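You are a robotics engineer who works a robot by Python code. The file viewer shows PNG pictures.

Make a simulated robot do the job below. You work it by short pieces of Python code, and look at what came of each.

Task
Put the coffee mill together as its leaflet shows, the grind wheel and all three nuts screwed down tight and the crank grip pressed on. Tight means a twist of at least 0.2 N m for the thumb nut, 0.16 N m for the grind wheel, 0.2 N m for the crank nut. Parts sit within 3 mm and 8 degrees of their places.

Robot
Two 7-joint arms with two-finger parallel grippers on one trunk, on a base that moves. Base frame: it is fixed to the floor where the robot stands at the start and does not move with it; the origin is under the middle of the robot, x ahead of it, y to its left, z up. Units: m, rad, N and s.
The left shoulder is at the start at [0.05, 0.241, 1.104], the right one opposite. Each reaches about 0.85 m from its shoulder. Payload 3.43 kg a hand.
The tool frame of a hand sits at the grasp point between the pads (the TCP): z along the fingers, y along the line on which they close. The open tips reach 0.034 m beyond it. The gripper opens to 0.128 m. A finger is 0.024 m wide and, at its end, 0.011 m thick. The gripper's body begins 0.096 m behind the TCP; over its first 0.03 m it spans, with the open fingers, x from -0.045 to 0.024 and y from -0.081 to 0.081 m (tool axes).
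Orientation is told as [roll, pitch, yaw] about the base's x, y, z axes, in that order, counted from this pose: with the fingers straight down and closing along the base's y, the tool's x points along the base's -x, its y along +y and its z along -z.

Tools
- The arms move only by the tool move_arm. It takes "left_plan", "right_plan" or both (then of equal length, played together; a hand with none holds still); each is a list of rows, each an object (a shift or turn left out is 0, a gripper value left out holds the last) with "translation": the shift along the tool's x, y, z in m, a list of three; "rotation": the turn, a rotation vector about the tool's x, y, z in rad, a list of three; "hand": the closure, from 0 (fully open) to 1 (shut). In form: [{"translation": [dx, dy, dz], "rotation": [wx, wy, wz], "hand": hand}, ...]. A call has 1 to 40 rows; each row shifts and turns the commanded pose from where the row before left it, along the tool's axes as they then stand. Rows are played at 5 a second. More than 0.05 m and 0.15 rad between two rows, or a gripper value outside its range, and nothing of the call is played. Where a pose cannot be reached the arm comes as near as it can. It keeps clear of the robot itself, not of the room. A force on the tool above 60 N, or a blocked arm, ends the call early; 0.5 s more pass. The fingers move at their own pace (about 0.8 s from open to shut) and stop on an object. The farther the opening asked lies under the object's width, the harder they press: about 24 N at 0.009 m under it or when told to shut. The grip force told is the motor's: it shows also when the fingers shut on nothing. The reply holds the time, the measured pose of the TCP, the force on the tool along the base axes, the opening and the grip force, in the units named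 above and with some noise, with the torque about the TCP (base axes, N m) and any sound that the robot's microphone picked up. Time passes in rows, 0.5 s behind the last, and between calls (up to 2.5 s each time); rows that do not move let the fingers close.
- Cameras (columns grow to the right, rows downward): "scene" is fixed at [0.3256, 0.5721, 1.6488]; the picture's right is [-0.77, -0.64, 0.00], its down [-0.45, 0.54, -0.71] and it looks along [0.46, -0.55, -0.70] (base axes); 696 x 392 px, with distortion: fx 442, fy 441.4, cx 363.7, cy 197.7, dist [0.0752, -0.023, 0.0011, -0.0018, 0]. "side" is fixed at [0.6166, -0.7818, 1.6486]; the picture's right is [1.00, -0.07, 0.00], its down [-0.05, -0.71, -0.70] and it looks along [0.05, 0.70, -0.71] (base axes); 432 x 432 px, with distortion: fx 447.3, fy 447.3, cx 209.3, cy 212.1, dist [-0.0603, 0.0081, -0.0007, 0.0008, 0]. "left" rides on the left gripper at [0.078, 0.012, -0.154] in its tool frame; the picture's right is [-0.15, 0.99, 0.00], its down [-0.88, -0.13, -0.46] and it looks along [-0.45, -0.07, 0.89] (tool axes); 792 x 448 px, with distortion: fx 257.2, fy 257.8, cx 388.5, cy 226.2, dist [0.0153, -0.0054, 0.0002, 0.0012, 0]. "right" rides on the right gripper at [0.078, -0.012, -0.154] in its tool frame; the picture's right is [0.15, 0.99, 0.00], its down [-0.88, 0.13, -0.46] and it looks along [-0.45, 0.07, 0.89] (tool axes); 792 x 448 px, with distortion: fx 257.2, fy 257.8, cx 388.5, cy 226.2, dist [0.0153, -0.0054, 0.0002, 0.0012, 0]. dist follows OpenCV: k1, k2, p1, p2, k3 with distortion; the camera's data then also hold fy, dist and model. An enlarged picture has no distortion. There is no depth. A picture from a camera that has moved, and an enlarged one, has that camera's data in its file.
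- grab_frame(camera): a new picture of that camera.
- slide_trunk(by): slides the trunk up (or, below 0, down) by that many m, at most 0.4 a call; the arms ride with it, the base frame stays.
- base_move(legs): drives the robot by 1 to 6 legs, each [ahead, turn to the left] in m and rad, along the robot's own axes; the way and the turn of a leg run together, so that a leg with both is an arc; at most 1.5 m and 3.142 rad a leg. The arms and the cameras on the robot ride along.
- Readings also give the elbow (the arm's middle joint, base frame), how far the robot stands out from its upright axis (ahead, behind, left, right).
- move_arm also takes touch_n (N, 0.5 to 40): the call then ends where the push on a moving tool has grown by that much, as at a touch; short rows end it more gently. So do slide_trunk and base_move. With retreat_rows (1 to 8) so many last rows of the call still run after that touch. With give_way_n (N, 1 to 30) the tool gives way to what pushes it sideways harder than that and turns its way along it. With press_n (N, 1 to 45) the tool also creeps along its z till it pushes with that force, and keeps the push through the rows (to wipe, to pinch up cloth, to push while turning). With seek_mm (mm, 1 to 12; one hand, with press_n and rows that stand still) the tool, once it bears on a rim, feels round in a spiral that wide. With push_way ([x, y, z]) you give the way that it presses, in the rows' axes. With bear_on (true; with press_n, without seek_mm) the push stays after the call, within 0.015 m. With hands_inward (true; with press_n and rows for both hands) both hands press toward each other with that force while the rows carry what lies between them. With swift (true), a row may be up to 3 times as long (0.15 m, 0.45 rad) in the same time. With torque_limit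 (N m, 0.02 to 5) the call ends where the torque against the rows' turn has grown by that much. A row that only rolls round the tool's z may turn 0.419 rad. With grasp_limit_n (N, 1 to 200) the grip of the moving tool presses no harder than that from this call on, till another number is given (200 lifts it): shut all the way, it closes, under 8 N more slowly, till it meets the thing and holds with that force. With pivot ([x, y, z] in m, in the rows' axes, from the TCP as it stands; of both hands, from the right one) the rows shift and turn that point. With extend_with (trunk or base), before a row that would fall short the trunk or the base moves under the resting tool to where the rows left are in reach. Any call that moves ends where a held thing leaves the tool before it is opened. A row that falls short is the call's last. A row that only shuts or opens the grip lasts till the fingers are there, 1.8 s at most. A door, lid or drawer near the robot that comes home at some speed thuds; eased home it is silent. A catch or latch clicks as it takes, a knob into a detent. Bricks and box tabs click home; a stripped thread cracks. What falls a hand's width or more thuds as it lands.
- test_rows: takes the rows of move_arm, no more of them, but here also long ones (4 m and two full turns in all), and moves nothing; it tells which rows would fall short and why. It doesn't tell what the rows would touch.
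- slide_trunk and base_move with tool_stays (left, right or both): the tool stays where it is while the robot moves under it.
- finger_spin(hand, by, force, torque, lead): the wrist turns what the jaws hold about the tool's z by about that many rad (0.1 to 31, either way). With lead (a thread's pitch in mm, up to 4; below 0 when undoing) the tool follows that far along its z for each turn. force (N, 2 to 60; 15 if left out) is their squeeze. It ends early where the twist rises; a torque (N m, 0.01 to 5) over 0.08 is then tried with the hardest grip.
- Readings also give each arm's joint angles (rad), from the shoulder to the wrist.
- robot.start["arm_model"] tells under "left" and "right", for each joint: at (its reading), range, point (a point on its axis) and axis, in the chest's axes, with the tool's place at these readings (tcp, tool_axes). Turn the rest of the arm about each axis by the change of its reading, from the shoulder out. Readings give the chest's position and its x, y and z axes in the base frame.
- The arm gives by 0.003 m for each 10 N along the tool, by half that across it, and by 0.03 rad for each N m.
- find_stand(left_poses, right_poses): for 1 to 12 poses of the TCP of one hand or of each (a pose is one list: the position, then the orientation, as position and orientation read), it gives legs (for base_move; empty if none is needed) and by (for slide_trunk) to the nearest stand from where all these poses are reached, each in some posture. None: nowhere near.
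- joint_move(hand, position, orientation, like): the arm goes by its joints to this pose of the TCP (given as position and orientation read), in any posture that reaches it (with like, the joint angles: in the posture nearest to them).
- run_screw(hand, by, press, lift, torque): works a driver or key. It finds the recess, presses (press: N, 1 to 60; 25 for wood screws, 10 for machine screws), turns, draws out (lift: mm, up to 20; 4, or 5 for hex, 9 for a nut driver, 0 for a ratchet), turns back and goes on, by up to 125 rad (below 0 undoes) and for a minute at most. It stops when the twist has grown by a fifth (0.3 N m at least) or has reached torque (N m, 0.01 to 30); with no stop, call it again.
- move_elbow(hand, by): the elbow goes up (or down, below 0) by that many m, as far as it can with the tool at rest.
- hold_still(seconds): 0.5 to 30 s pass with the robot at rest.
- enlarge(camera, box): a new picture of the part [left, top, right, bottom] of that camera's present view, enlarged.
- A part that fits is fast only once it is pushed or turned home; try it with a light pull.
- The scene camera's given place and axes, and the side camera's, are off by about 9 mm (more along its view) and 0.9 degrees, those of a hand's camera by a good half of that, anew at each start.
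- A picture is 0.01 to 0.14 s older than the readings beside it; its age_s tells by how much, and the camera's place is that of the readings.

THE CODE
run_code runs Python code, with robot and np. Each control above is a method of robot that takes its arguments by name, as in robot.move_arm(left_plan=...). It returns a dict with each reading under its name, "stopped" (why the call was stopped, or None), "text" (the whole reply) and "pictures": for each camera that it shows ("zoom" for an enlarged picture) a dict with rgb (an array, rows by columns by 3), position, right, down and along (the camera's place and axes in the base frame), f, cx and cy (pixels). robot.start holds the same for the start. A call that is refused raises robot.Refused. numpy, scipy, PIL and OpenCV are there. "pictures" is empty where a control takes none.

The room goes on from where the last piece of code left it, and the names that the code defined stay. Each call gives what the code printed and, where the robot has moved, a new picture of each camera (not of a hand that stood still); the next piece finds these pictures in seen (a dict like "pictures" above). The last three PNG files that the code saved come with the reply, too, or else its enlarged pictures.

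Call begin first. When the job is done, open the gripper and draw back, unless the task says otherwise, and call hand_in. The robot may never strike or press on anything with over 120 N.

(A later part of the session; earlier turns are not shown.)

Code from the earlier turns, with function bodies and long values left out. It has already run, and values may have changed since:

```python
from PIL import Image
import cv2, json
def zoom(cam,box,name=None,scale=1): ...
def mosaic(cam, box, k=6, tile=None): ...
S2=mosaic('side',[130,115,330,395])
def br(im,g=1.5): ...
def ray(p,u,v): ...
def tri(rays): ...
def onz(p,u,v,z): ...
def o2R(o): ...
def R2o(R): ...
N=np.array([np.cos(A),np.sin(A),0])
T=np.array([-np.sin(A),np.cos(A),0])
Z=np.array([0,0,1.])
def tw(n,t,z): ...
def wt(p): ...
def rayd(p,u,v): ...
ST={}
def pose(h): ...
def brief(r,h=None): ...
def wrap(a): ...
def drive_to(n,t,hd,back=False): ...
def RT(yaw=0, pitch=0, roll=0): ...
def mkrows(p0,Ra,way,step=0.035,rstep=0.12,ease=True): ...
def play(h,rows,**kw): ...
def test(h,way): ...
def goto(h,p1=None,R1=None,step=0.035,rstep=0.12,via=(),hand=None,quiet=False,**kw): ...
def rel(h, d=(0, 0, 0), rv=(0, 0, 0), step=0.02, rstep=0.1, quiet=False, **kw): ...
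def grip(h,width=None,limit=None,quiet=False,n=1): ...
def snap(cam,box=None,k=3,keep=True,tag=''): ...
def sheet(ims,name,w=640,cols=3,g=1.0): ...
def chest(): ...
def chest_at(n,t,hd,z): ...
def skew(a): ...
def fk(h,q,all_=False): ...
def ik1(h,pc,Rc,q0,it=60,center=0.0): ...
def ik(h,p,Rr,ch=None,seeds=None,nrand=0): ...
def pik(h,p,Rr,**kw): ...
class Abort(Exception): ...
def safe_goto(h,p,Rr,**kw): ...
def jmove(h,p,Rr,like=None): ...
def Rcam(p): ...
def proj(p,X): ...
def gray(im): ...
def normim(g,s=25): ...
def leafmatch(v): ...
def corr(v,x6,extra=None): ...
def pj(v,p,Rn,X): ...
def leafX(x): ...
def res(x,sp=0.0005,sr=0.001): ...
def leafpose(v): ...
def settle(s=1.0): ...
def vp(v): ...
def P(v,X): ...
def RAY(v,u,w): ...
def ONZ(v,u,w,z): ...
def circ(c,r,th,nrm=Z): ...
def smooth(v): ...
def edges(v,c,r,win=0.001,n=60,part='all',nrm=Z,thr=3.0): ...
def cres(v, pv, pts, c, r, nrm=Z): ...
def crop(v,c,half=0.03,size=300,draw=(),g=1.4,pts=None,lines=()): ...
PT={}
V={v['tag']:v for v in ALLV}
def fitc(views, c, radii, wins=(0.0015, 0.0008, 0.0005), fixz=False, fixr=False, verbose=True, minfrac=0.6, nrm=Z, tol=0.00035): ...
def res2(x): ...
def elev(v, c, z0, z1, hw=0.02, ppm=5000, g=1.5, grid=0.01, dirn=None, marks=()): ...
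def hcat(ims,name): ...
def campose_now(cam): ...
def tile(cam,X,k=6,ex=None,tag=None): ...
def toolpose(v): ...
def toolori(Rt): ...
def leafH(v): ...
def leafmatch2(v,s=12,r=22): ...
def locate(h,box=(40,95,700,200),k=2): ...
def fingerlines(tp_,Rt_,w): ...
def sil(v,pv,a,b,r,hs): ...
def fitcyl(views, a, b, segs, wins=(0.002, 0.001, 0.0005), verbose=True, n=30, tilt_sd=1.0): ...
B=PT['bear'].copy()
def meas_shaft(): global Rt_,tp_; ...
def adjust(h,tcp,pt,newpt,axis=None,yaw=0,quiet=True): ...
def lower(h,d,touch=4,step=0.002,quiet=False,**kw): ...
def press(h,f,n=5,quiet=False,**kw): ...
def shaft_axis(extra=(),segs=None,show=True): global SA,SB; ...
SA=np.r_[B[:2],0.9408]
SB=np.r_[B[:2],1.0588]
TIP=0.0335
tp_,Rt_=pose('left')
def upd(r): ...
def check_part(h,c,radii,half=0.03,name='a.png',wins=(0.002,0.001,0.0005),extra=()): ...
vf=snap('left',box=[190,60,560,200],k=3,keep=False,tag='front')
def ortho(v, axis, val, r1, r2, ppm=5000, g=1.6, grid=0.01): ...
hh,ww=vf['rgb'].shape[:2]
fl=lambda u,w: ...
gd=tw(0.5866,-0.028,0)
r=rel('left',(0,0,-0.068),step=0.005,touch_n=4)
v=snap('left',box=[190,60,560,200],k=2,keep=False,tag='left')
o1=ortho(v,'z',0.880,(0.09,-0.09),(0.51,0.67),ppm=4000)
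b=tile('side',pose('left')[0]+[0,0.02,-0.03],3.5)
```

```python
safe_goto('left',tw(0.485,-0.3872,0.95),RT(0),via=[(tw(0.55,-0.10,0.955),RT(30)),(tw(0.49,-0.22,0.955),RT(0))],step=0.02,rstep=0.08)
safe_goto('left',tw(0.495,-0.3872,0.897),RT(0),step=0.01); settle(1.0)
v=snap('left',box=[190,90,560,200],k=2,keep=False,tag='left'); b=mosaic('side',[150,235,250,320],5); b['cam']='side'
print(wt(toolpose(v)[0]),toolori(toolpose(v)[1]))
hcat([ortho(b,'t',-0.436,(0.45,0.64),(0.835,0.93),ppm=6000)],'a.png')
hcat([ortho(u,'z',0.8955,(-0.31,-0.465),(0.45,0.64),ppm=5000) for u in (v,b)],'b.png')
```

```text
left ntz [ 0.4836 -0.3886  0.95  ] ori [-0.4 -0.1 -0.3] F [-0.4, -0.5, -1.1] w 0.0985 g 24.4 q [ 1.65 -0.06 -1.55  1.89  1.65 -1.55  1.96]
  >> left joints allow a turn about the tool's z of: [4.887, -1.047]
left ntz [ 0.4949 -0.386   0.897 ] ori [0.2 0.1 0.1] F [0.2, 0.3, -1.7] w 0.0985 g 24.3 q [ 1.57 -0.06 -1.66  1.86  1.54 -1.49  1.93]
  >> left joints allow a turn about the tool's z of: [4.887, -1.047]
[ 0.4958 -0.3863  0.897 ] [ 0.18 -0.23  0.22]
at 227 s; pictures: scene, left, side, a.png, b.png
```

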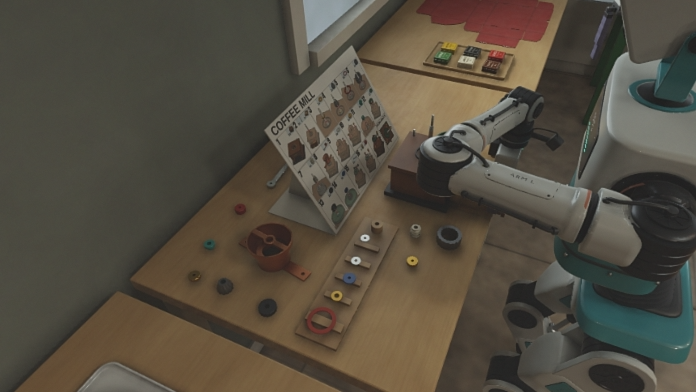

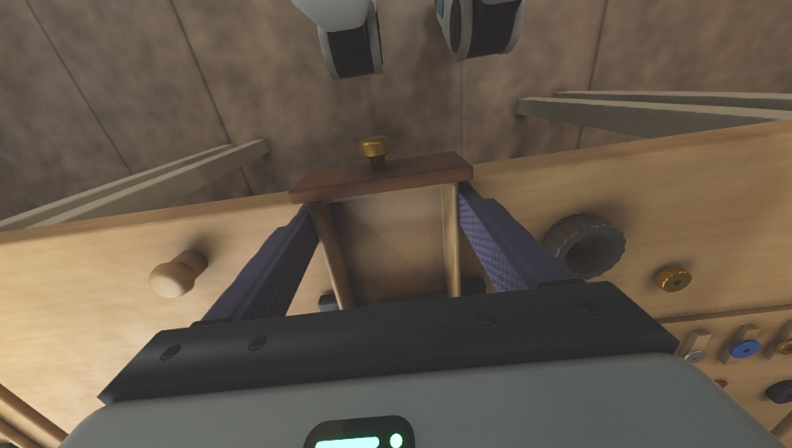

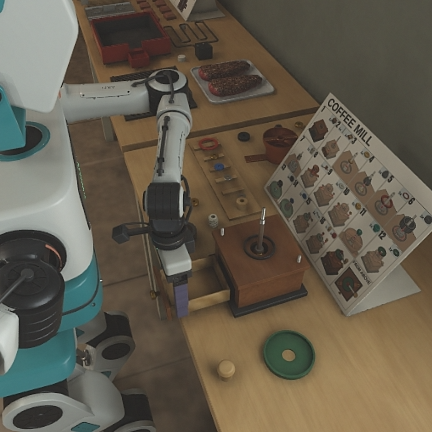

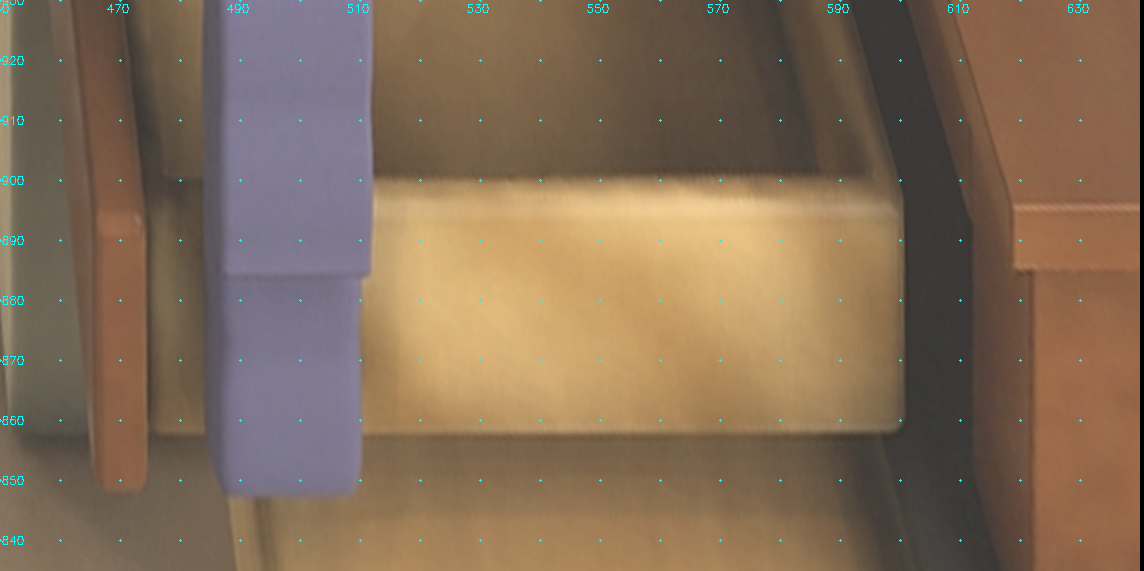

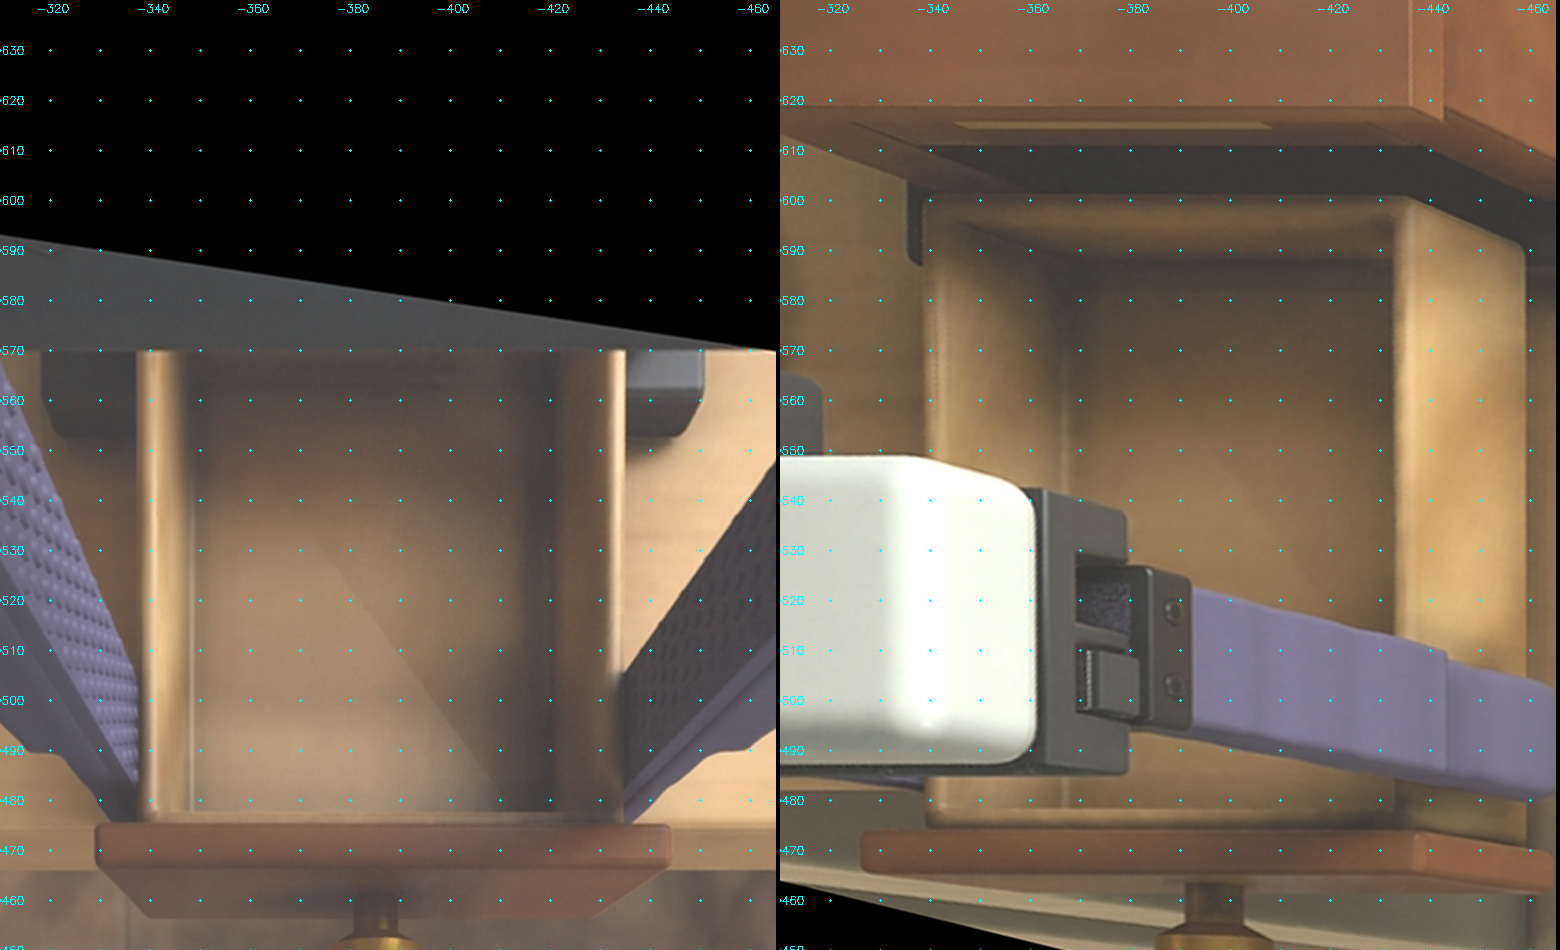

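```python
rel('left',(0.005,-0.0009,0),rv=(0,0,-0.002),quiet=True); settle(0.5)
lower('left',0.005,touch=2,step=0.0005)
rel('left',(0,0,0.0005),quiet=True); settle(0.5); brief(ST,'left')
r=rel('left',(0.083,0,0),step=0.0025,touch_n=4)
b=mosaic('side',[170,235,250,300],5); b['cam']='side'; Image.fromarray(br(b['rgb'])).save('a.png')
```

```text
left ntz [ 0.4999 -0.387   0.8939] ori [0.2 0.1 0.1] F [-0.9, -0.6, -0.8] w 0.0985 g 24.0 q [ 1.56 -0.06 -1.66  1.84  1.53 -1.48  1.92]
STOPPED: stopped in row 8 (left hand): the force on the tool changed by as much as was asked; the commanded pose now lies on the row's line, as far along as the tool got
  >> left joints allow a turn about the tool's z of: [4.887, -1.047] | stopped in row 8 (left hand): the force on the tool changed by as much as was asked; the commanded pose now lies on the row's line, as far along as the tool got
   went down 3.4 of 5.0 mm
left ntz [ 0.4999 -0.3869  0.8939] ori [0.1 0.1 0.1] F [-0.23, -0.34, -1.33] w 0.0985 g 23.6 q [ 1.56 -0.06 -1.66  1.84  1.53 -1.48  1.92]
left ntz [ 0.5262 -0.386   0.8947] ori [ 0.1 -0.1  0.2] F [0.8, 0.8, -0.5] w 0.0985 g 24.3 q [ 1.56 -0.04 -1.66  1.78  1.54 -1.49  1.83]
STOPPED: stopped in row 12 (left hand): the force on the tool changed by as much as was asked; the commanded pose now lies on the row's line, as far along as the tool got
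  >> left joints allow a turn about the tool's z of: [4.712, -1.222] | stopped in row 12 (left hand): the force on the tool changed by as much as was asked; the commanded pose now lies on the row's line, as far along as the tool got
at 234 s; pictures: scene, left, side, a.png
```

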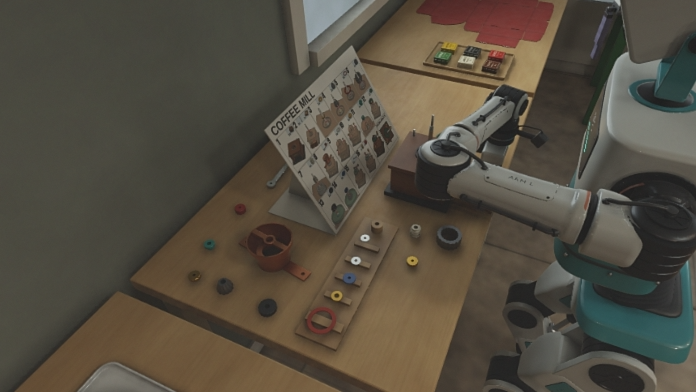

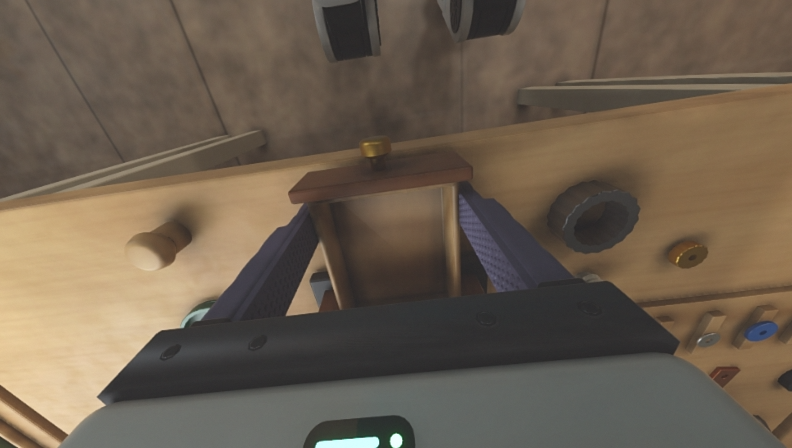

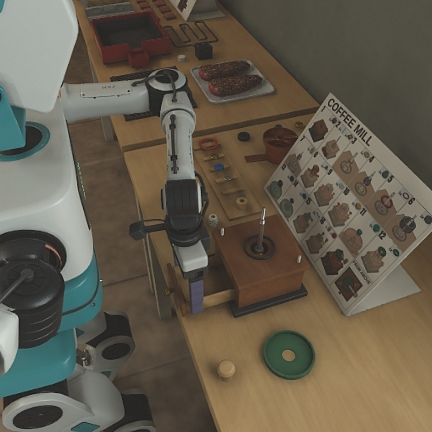

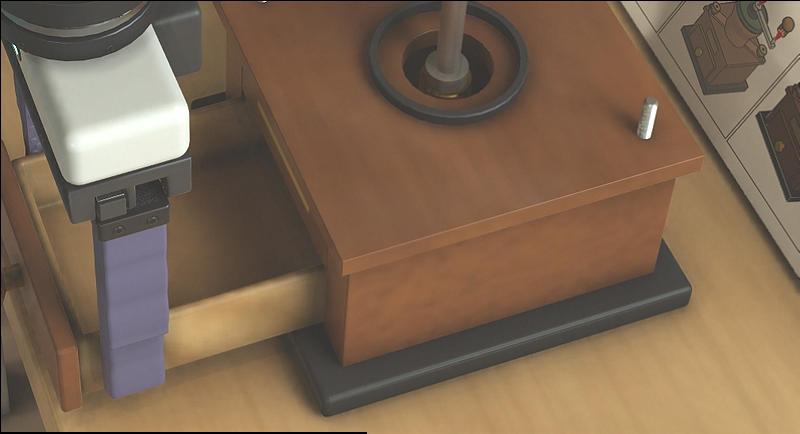

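```python
settle(1.0); print(wt(np.array(ST['left_mean force'])),ST['left_torque'])
r=rel('left',(0.055,0,0),step=0.002,touch_n=6)
settle(1.0); print(wt(np.array(ST['left_mean force'])),ST['left_torque'])
b=mosaic('side',[170,235,250,300],5); b['cam']='side'; Image.fromarray(br(b['rgb'])).save('a.png')
```

```text
[-0.3114  0.4899 -0.61  ] [0.0, -0.05, 0.06]
left ntz [ 0.5811 -0.3871  0.8965] ori [0.1 0.1 0.1] F [-0.3, 0.3, 0.1] w 0.0985 g 24.4 q [ 1.55 -0.02 -1.65  1.61  1.55 -1.5   1.64]
  >> left joints allow a turn about the tool's z of: [4.538, -1.396]
[-0.0993  0.9605  0.    ] [-0.03, 0.05, 0.0]
at 242 s; pictures: scene, left, side, a.png
```

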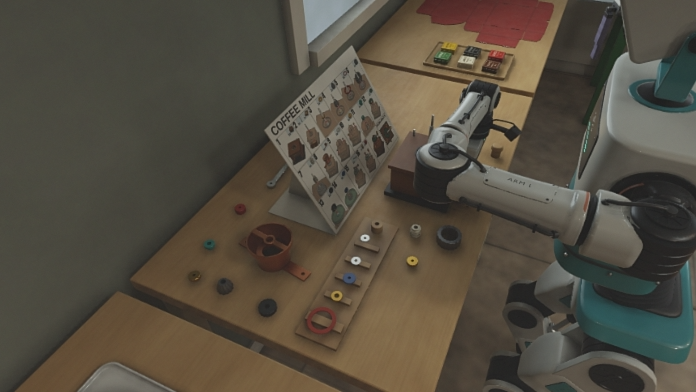

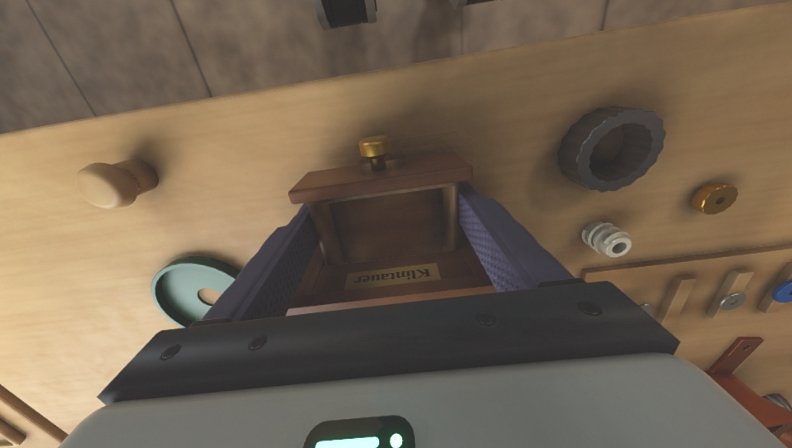

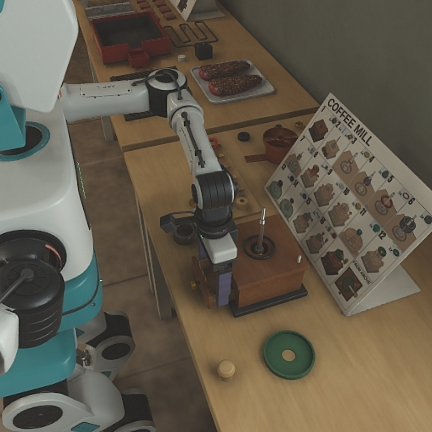

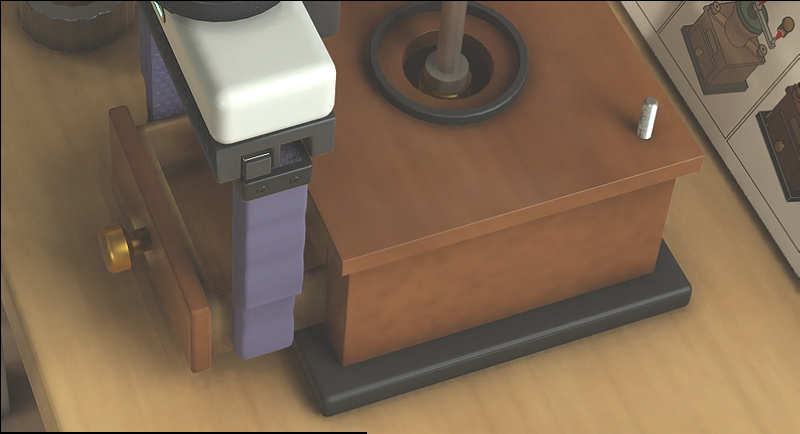

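```python
grip('left',0.128,n=2,quiet=True)
rel('left',(-0.002,0,0.06),step=0.015,quiet=True)
grip('left',0.002,n=2,quiet=True)
safe_goto('left',tw(0.51,-0.3872,0.866+TIP),RT(0),via=[(tw(0.51,-0.3872,0.955),RT(0))],step=0.015)
r=rel('left',(0.05,0,0),step=0.003,touch_n=4)
r=rel('left',(0.018,0,0),step=0.001,touch_n=3.5)
b=mosaic('side',[170,235,250,300],5); b['cam']='side'; Image.fromarray(br(b['rgb'])).save('a.png')
```

```text
left ntz [ 0.5107 -0.3887  0.8999] ori [ 0.1 -0.3 -0.3] F [-0.2, -0.2, -0.3] w 0.0 g 18.9 q [ 1.6  -0.05 -1.65  1.82  1.57 -1.49  1.87]
  >> left joints allow a turn about the tool's z of: [4.887, -1.047]
left ntz [ 0.5608 -0.3871  0.9006] ori [ 0.1 -0.2 -0.3] F [-1.3, 0.0, 0.1] w 0.0 g 19.0 q [ 1.59 -0.02 -1.65  1.68  1.58 -1.5   1.71]
  >> left joints allow a turn about the tool's z of: [4.712, -1.222]
left ntz [ 0.5708 -0.3887  0.9009] ori [ 0.2  0.1 -0.3] F [-0.6, -0.3, -0.2] w 0.0 g 18.4 q [ 1.59 -0.02 -1.64  1.65  1.58 -1.5   1.67]
STOPPED: stopped in row 15 (left hand): the force on the tool changed by as much as was asked; the commanded pose now lies on the row's line, as far along as the tool got
  >> left joints allow a turn about the tool's z of: [4.538, -1.222] | stopped in row 15 (left hand): the force on the tool changed by as much as was asked; the commanded pose now lies on the row's line, as far along as the tool got
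at 257 s; pictures: scene, left, side, a.png
```

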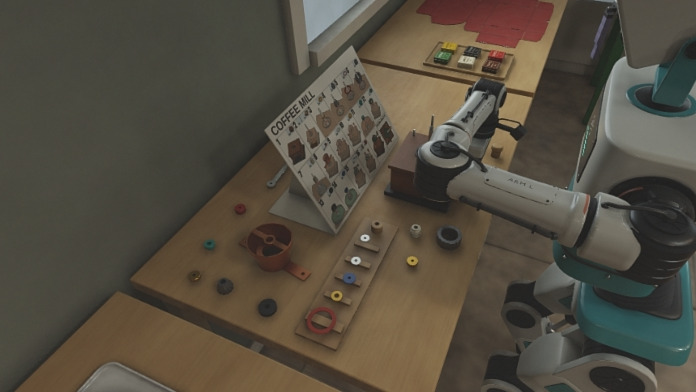

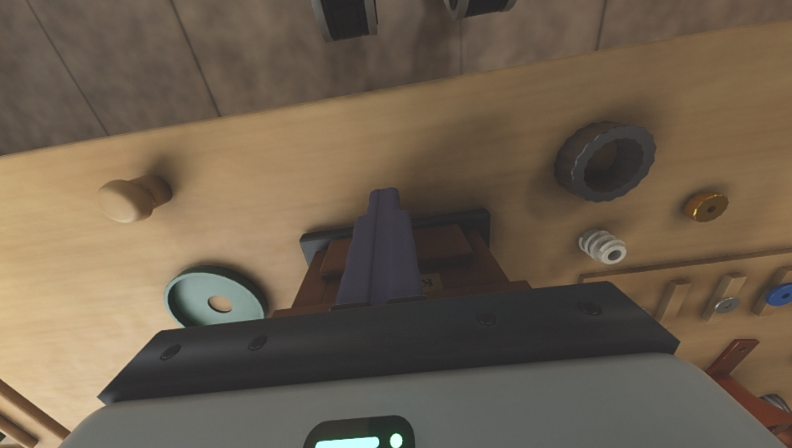

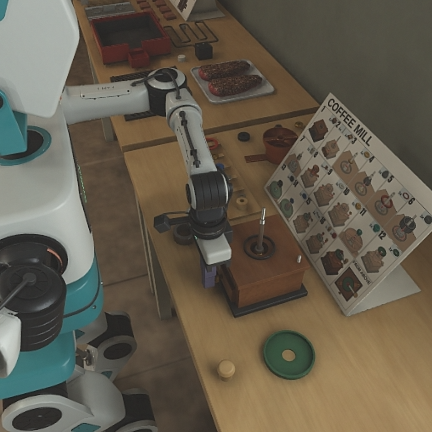

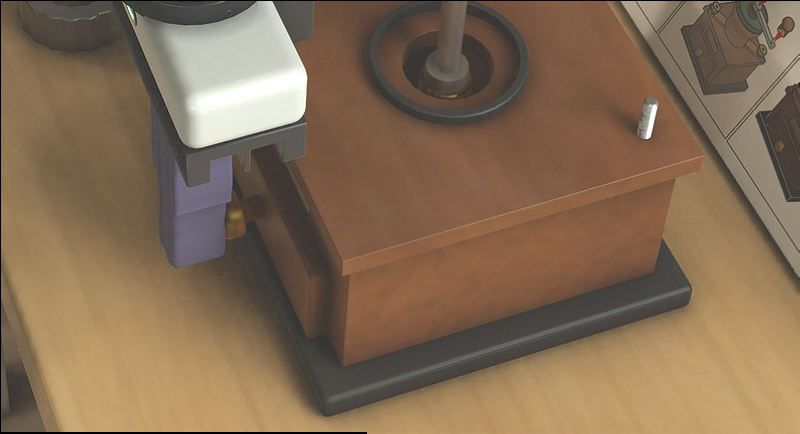

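```python
rel('left',(-0.03,0,0),quiet=True); settle(0.5)
b=tile('side',tw(0.605,-0.43,0.88),6); o1=ortho(b,'t',-0.4432,(0.57,0.65),(0.84,0.92),ppm=8000)
lower('left',0.03,touch=1.5,step=0.001); settle(0.8)
v=tile('left',tw(0.54,-0.387,0.85),2); print('tcp z at touch: reading',pose('left')[0][2],'camera',toolpose(v)[0][2],ST['left_mean force'])
rel('left',(0,0,0.12),quiet=True)
c=PT['brass']
safe_goto('left',np.r_[c[:2],0.915],RT(0),via=[(tw(0.56,-0.2,1.0),RT(0)),(np.r_[c[:2],0.97],RT(0))],hand=1-0.034/0.128); settle(0.8)
BR=[(0.0053,'all'),(0.01135,'far')]
ok,dw,d=check_part('left',c,BR,name='b.png')
Image.fromarray(o1).save('a.png')
```

```text
left ntz [ 0.5402 -0.388   0.8744] ori [ 0.2 -0.1 -0.3] F [0.5, -0.4, 0.2] w 0.0 g 18.4 q [ 1.54 -0.04 -1.69  1.73  1.52 -1.47  1.77]
STOPPED: stopped in row 28 (left hand): the force on the tool changed by as much as was asked; the commanded pose now lies on the row's line, as far along as the tool got
  >> left joints allow a turn about the tool's z of: [4.712, -1.222] | stopped in row 28 (left hand): the force on the tool changed by as much as was asked; the commanded pose now lies on the row's line, as far along as the tool got
   went down 25.1 of 30.0 mm
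tcp z at touch: reading 0.8744 camera 0.8741184696271447 [-0.1, -0.05, 0.13]
left ntz [0.7339 0.033  0.9145] ori [ 0.  -0.1  0.2] F [0.7, 0.2, -0.1] w 0.034 g 0.1 q [ 1.52  0.95 -1.53  1.52  1.54 -1.57  0.58]
  >> left joints allow a turn about the tool's z of: [3.491, -2.443]
[0.7338 0.0328 0.861 ] r [ 5.3  11.35] good 1 / 2 [1.   0.42]
   part in tool (mm) [ 0.17  0.05 53.43]
at 274 s; pictures: scene, left, side, b.png, a.png
```

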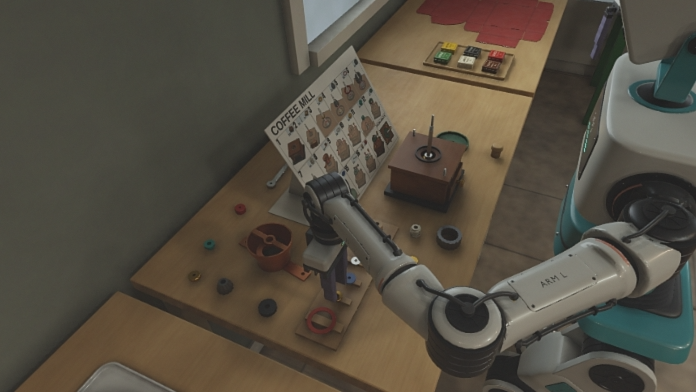

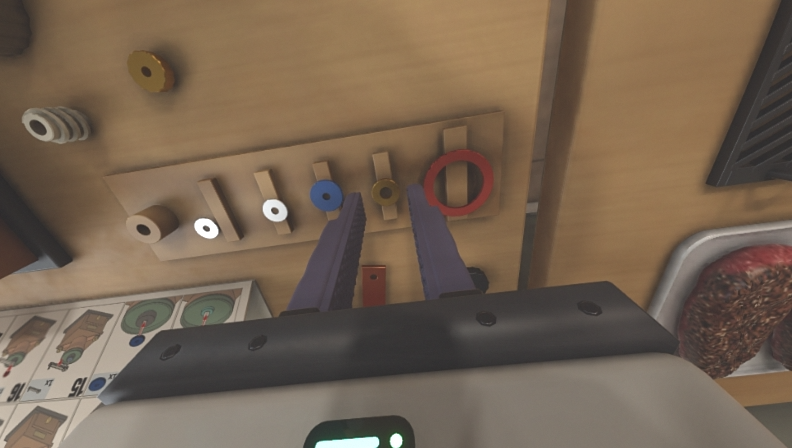

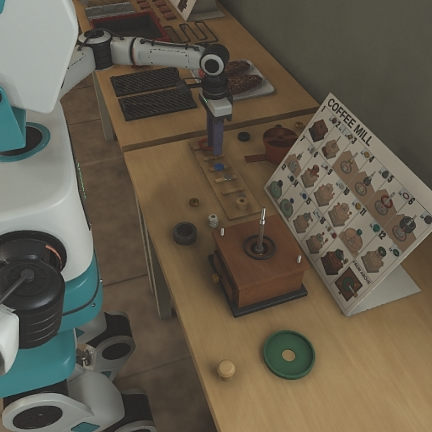

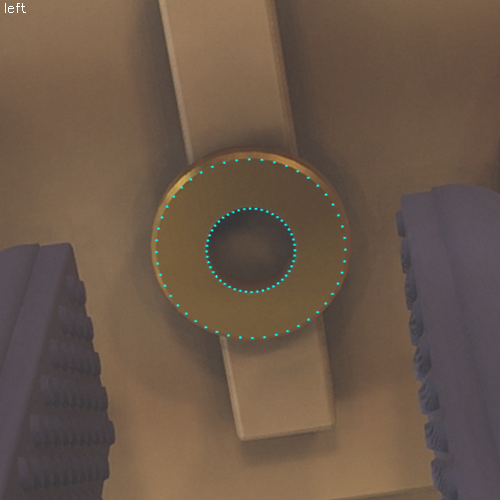

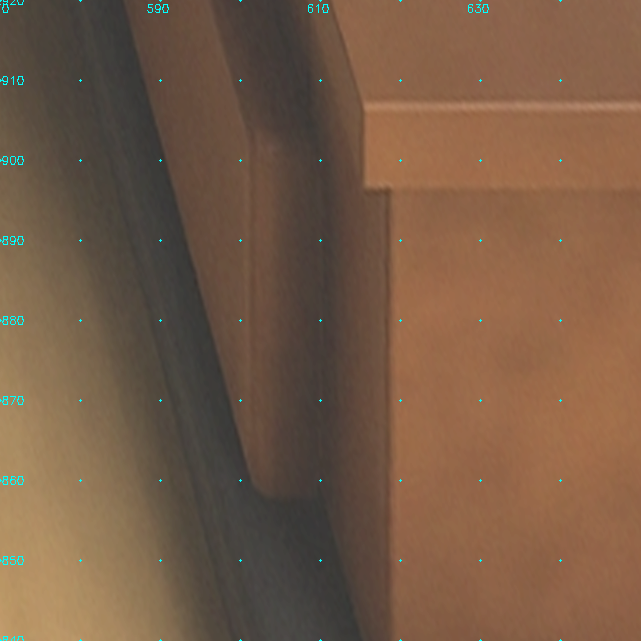

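```python
TIP=0.0328
def pick_here(h,c,radii,ztip,wexp,limit=12,lift=0.03,half=0.025,extra=(),tol=0.003):
    # from just above: centre, go down, look again, grip, lift, look again
    ok,dw,d=check_part(h,c,radii,half=half)
    if not ok: raise Abort('part not seen')
    dz=(ztip+TIP)-(c[2]-d[2]*-1)
    rel(h,(wt(dw)[0],wt(dw)[1],0),quiet=True)
    r=rel(h,(0,0,dz),step=0.004,touch_n=3,quiet=True)
    if r['stopped']: brief(r,h); raise Abort('touch on the way down')
    settle(0.6); ok,dw,d=check_part(h,c,radii,half=half)
    if not ok or np.hypot(d[0],d[1])>tol: raise Abort('part moved')
    if np.hypot(d[0],d[1])>0.0007: rel(h,(wt(dw)[0],wt(dw)[1],0),quiet=True)
    grip(h,None,limit=limit,n=3)
    if abs(ST[h+'_width']-wexp)>0.004: raise Abort('width')
    r=rel(h,(0,0,lift),step=0.005,quiet=True); settle(0.8); brief(ST,h)
    tp_,Rt_=pose(h); cc=tp_+Rt_@[0,0,d[2]]
    ok,dw,d2=check_part(h,cc,radii,half=half,extra=extra,wins=(0.003,0.002,0.001,0.0005))
    return d[2]
hz=pick_here('left',c,BR,0.8552,0.023,extra=['side']); print(hz)
```

```text
[0.7338 0.0328 0.861 ] r [ 5.3  11.35] good 1 / 2 [1.   0.42]
   part in tool (mm) [ 0.17  0.04 53.43]
[0.7331 0.0329 0.861 ] r [ 5.3  11.35] good 1 / 2 [0.73 0.48]
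   part in tool (mm) [ 0.3   0.08 25.96]
left ntz [0.7332 0.0331 0.8869] ori [-0.1 -0.1  0.2] F [-0.2, -0.03, 0.15] w 0.0232 g 11.5 q [ 1.47  0.95 -1.54  1.51  1.51 -1.51  0.58]
  >> left joints allow a turn about the tool's z of: [3.491, -2.443]
left ntz [0.7347 0.0325 0.9178] ori [ 0.  -0.1  0.2] F [-0.47, 0.31, -0.05] w 0.0232 g 10.5 q [ 1.51  0.95 -1.51  1.52  1.53 -1.58  0.58]
[0.7336 0.0336 0.8918] r [ 5.3  11.35] good 2 / 2 [1.   0.58]
   part in tool (mm) [ 0.67  0.25 24.99]
0.02595588720989311
at 282 s; pictures: scene, left, side, a.png
```

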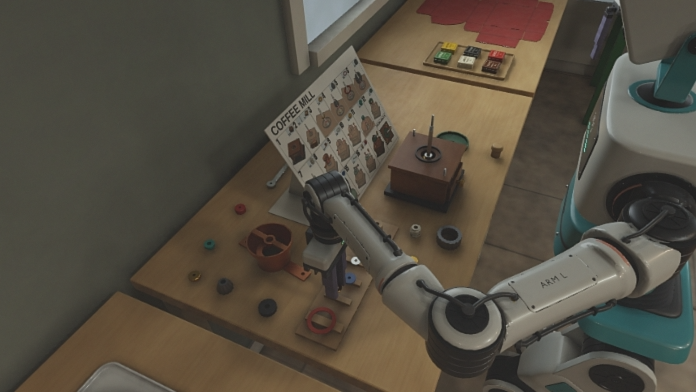

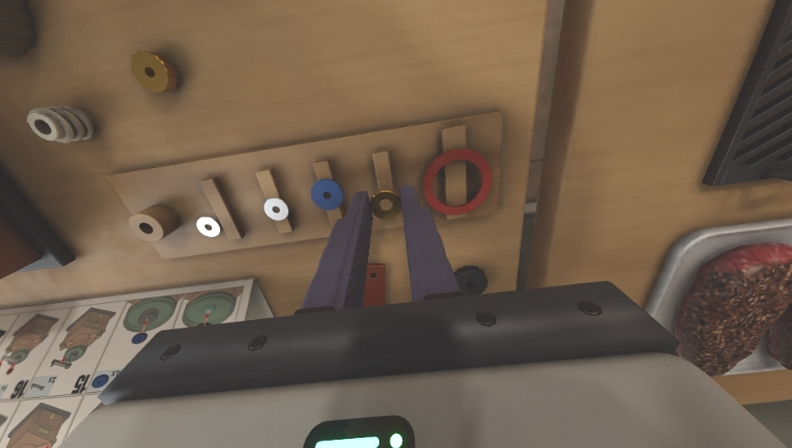

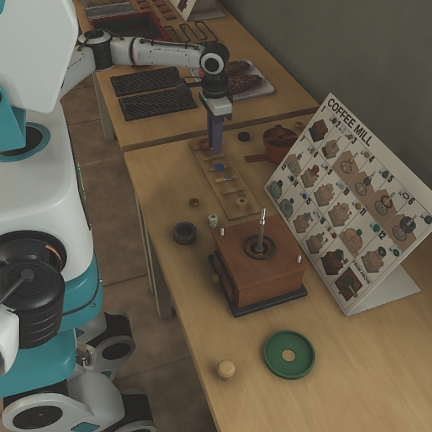

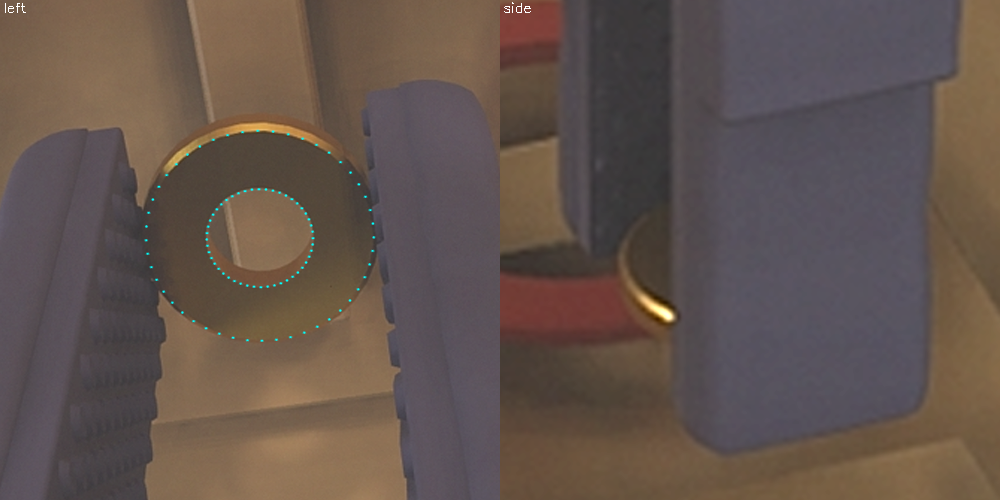

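```python
YS=-119
def shaft_at(z): return SA+(SB-SA)*(z-SA[2])/(SB[2]-SA[2])
def hover_meas(hz,radii,segs=None,half=0.025,useside=True,h='left',name='a.png',wins=(0.002,0.001,0.0005),fixz=None,**kw):
    global SA,SB,tp_,Rt_,va,vb,vl
    vl=locate(h); tp_,Rt_=toolpose(vl); c=tp_+Rt_@[0,0,hz]
    va=tile(h,c-Z*0.012,5,vl['ex']); vb=tile('side',c-Z*0.025,6)
    print('n',vl['n'],'tcp',wt(tp_),toolori(Rt_))
    c1,_,_=fitc([va],c,radii,wins=wins,fixz=True,fixr=True,**kw); print('   in tool, z assumed',np.round(Rt_.T@(c1-tp_)*1000,2))
    if useside:
        c1,_,_=fitc([va,vb],c1,radii,wins=(0.001,0.0005),fixr=True,**kw); print('   in tool, two views',np.round(Rt_.T@(c1-tp_)*1000,2))
    ls=[[],[]]
    if segs:
        SA,SB=fitcyl([va,vb],SA,SB,segs,wins=(0.0015,0.001,0.0005),tilt_sd=0.01)
        ls=[[tuple(X) for sg in segs if len(sg)<4 or u['tag'] in sg[3] for X in sil(u,vp(u),SA,SB,sg[2],np.array(sg[:2]))] for u in(va,vb)]
    dr=[(c1+Z*(r[2] if len(r)>2 else 0),r[0]) for r in radii]
    sheet([crop(va,c-Z*0.01,half,700,draw=dr,lines=ls[0]),crop(vb,c-Z*0.02,half*1.6,700,draw=dr,lines=ls[1],g=1.8)],name,w=700)
    return c1
# shaft axis from both fixed cameras while the arm is away
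fa=tile('scene',(SA+SB)/2,5);fb=tile('side',(SA+SB)/2,5)
SA,SB=fitcyl([fa,fb],SA,SB,[(0.012,0.07,0.005),(0.093,0.113,0.003)],wins=(0.002,0.001,0.0005))
hcat([elev(u,SB,0.92,1.07,hw=0.02,ppm=5000) for u in(fa,fb)],'b.png')
safe_goto('left',np.r_[SB[:2],1.10],RT(YS),via=[(tw(0.72,0.0,1.0),RT(0)),(tw(0.69,-0.2,1.11),RT(-60))]); settle(1.2)
c1=hover_meas(0.026,BR); print('err',wt(SB-c1)*1000)
```

```text
axis [ 0.6831 -0.3875  0.9408] [ 0.6826 -0.3871  1.0588] lean deg [-0.25  0.19] dr -0.25 inl [('scene', 27), ('scene', 0), ('scene', 30), ('scene', 29), ('side', 3), ('side', 20), ('side', 24), ('side', 27)]
left ntz [ 0.6805 -0.3866  1.0998] ori [   0.3   -0.2 -119. ] F [-0.3, -0.6, 0.0] w 0.0232 g 11.0 q [ 1.9  -0.12 -1.46  1.03  1.82 -1.79 -0.86]
  >> left joints allow a turn about the tool's z of: [2.094, -4.014]
n 45 tcp [ 0.6814 -0.3867  1.0997] [  -0.16    0.   -119.02]
[ 0.6816 -0.3865  1.0737] r [ 5.3  11.35] good 2 / 2 [0.87 0.76]
   in tool, z assumed [ 0.25  0.17 26.  ]
[ 0.6815 -0.3865  1.0735] r [ 5.3  11.35] good 4 / 4 [0.87 0.73 1.   0.76]
   in tool, two views [ 0.17  0.11 26.16]
err [  1.0567  -0.5626 -14.7203]
at 289 s; pictures: scene, left, side, b.png, a.png
```

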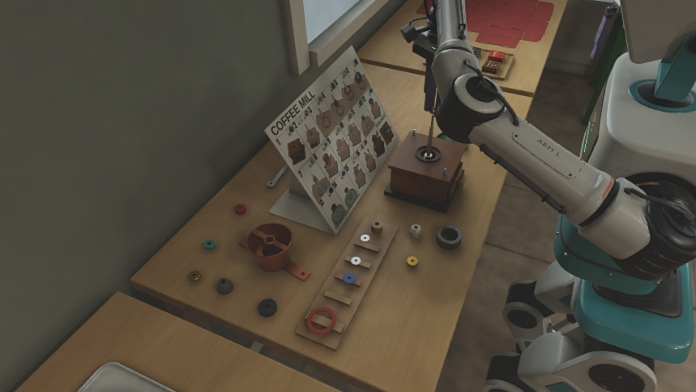

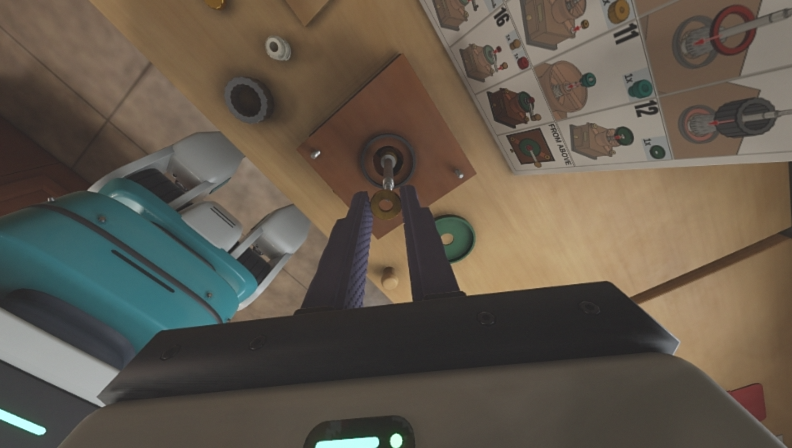

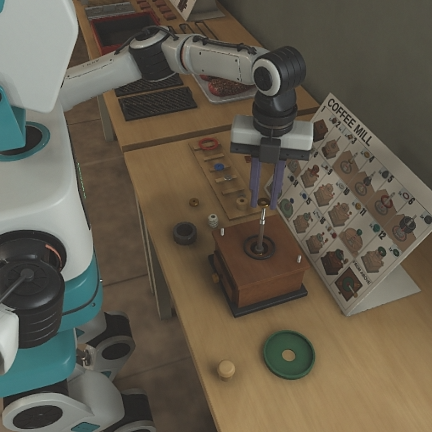

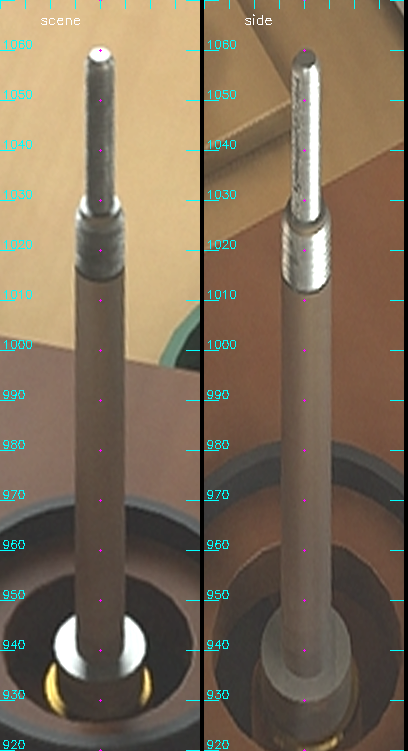

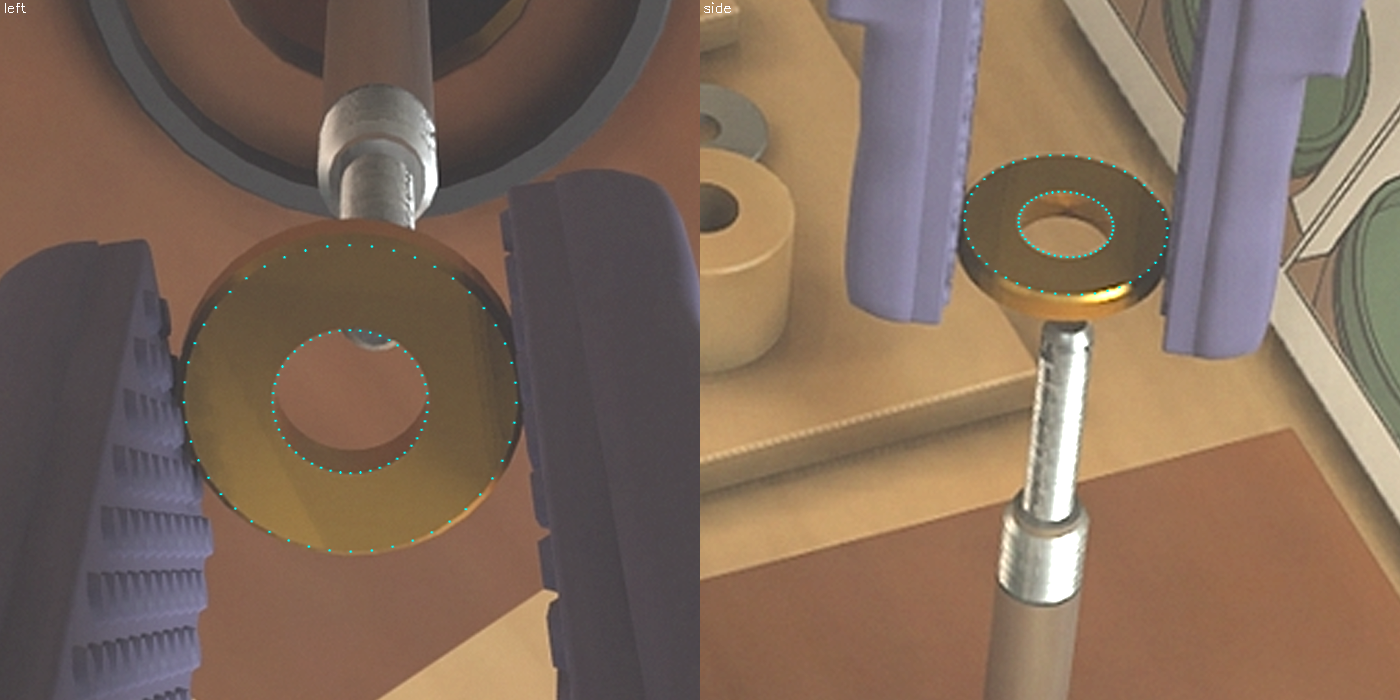

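```python
import inspect
def fitcyl2(views,a,b,segs,**kw): return fitcyl(views,a,b,segs,**kw)
SA=np.r_[B[:2],0.9408];SB=np.r_[B[:2],1.0588]
print(wt(fitc([fa,fb],SB,[(0.0021,'all')],wins=(0.0007,0.0005),minfrac=0.4)[0]))
adjust('left',tp_,c1,np.r_[SB[:2],1.066],-Rt_[:,2]); 
lower('left',0.030,touch=2,step=0.003,quiet=True); settle(1.0)
c1=hover_meas(0.0261,BR,segs=[(0.102,0.114,0.003)]); print('err',wt(shaft_at(c1[2])-c1)*1000,wt(B-c1)*1000)
```

```text
[ 0.6828 -0.3877  1.0588] r [1.9266] good 2 / 2 [1.  0.8]
[ 0.6828 -0.3877  1.0588]
   went down 30.4 of 30.0 mm
n 43 tcp [ 0.6834 -0.3876  1.0621] [  -0.18    0.05 -118.96]
[ 0.6836 -0.3874  1.036 ] r [ 5.3  11.35] good 1 / 2 [0.68 0.48]
   in tool, z assumed [ 0.24  0.18 26.1 ]
[ 0.6836 -0.3873  1.0362] r [ 5.3  11.35] good 2 / 4 [0.73 0.55 0.37 0.76]
   in tool, two views [ 0.33  0.15 25.9 ]
axis [ 0.6823 -0.3883  0.9408] [ 0.6824 -0.3884  1.0588] lean deg [ 0.07 -0.06] dr -0.03 inl [('left', 30), ('left', 30), ('side', 28)]
err [-1.2769 -1.0681  0.    ] [  -0.5663    0.1066 -103.3275]
at 293 s; pictures: scene, left, side, a.png
```

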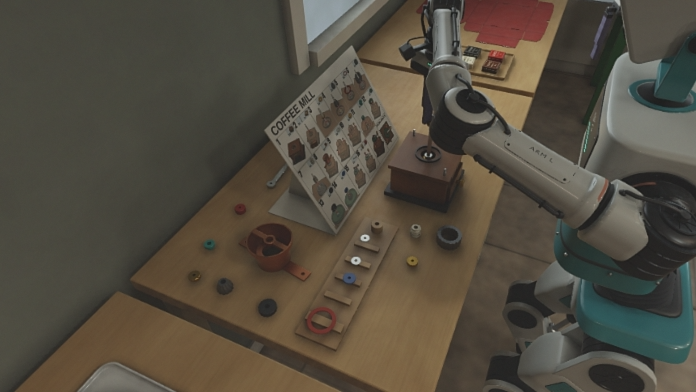

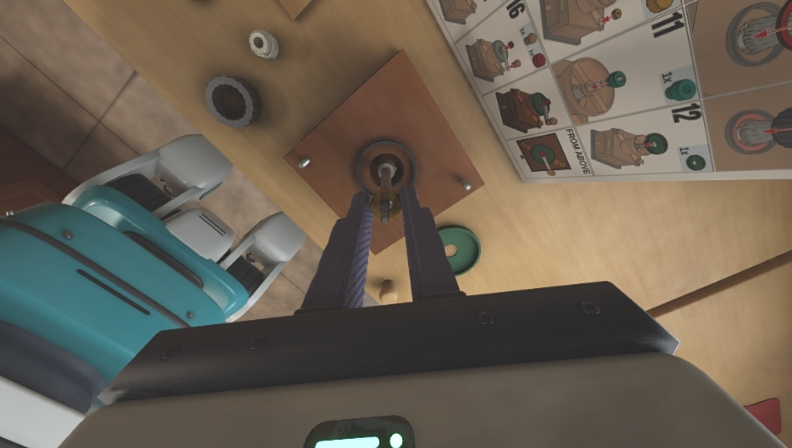

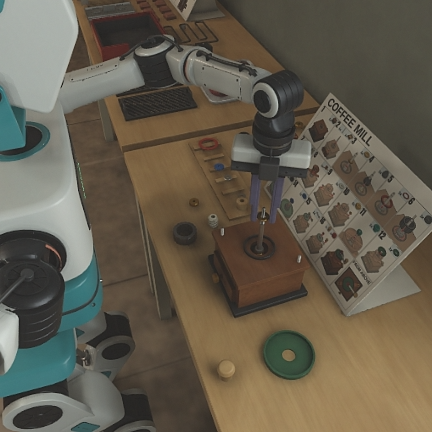

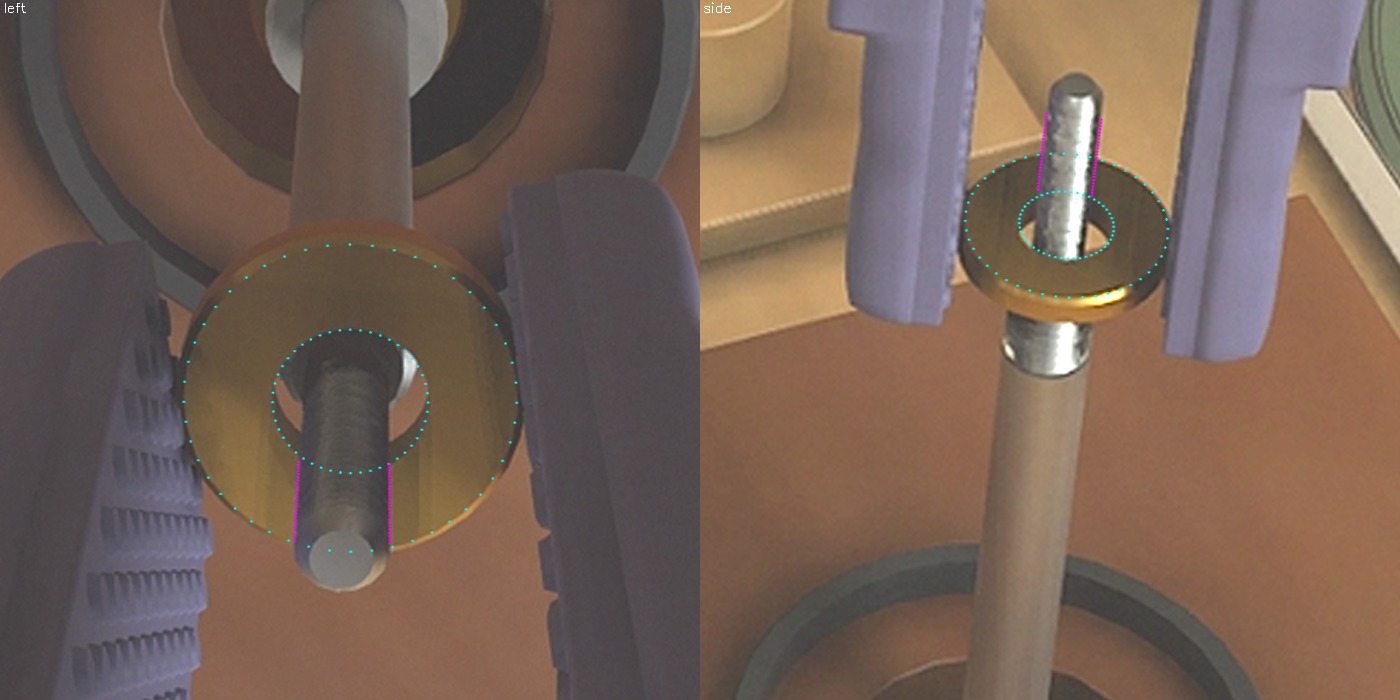

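```python
def tipfit(views,guess):
    c,_,g=fitc(views,guess,[(0.00195,'all')],wins=(0.001,0.0006,0.0004),minfrac=0.4,fixr=True,tol=0.0002); return c
tip=tipfit([va,vb],tw(0.6829,-0.3875,1.0588)); print(wt(tip-c1)*1000)
tipa,_,_=fitc([va],tw(0.6829,-0.3875,1.0588),[(0.00195,'all')],wins=(0.001,0.0006,0.0004),fixz=True,fixr=True)
sheet([crop(u,tip,0.008,400,draw=[(tip,0.00195)]) for u in (va,vb,fa,fb)],'a.png',w=400,cols=4)
```

```text
[ 0.6829 -0.3878  1.0588] r [1.95] good 2 / 2 [0.72 0.77]
[-0.7771 -0.43   22.6748]
[ 0.6829 -0.3878  1.0588] r [1.95] good 1 / 1 [0.85]
at 293 s; pictures: a.png
```

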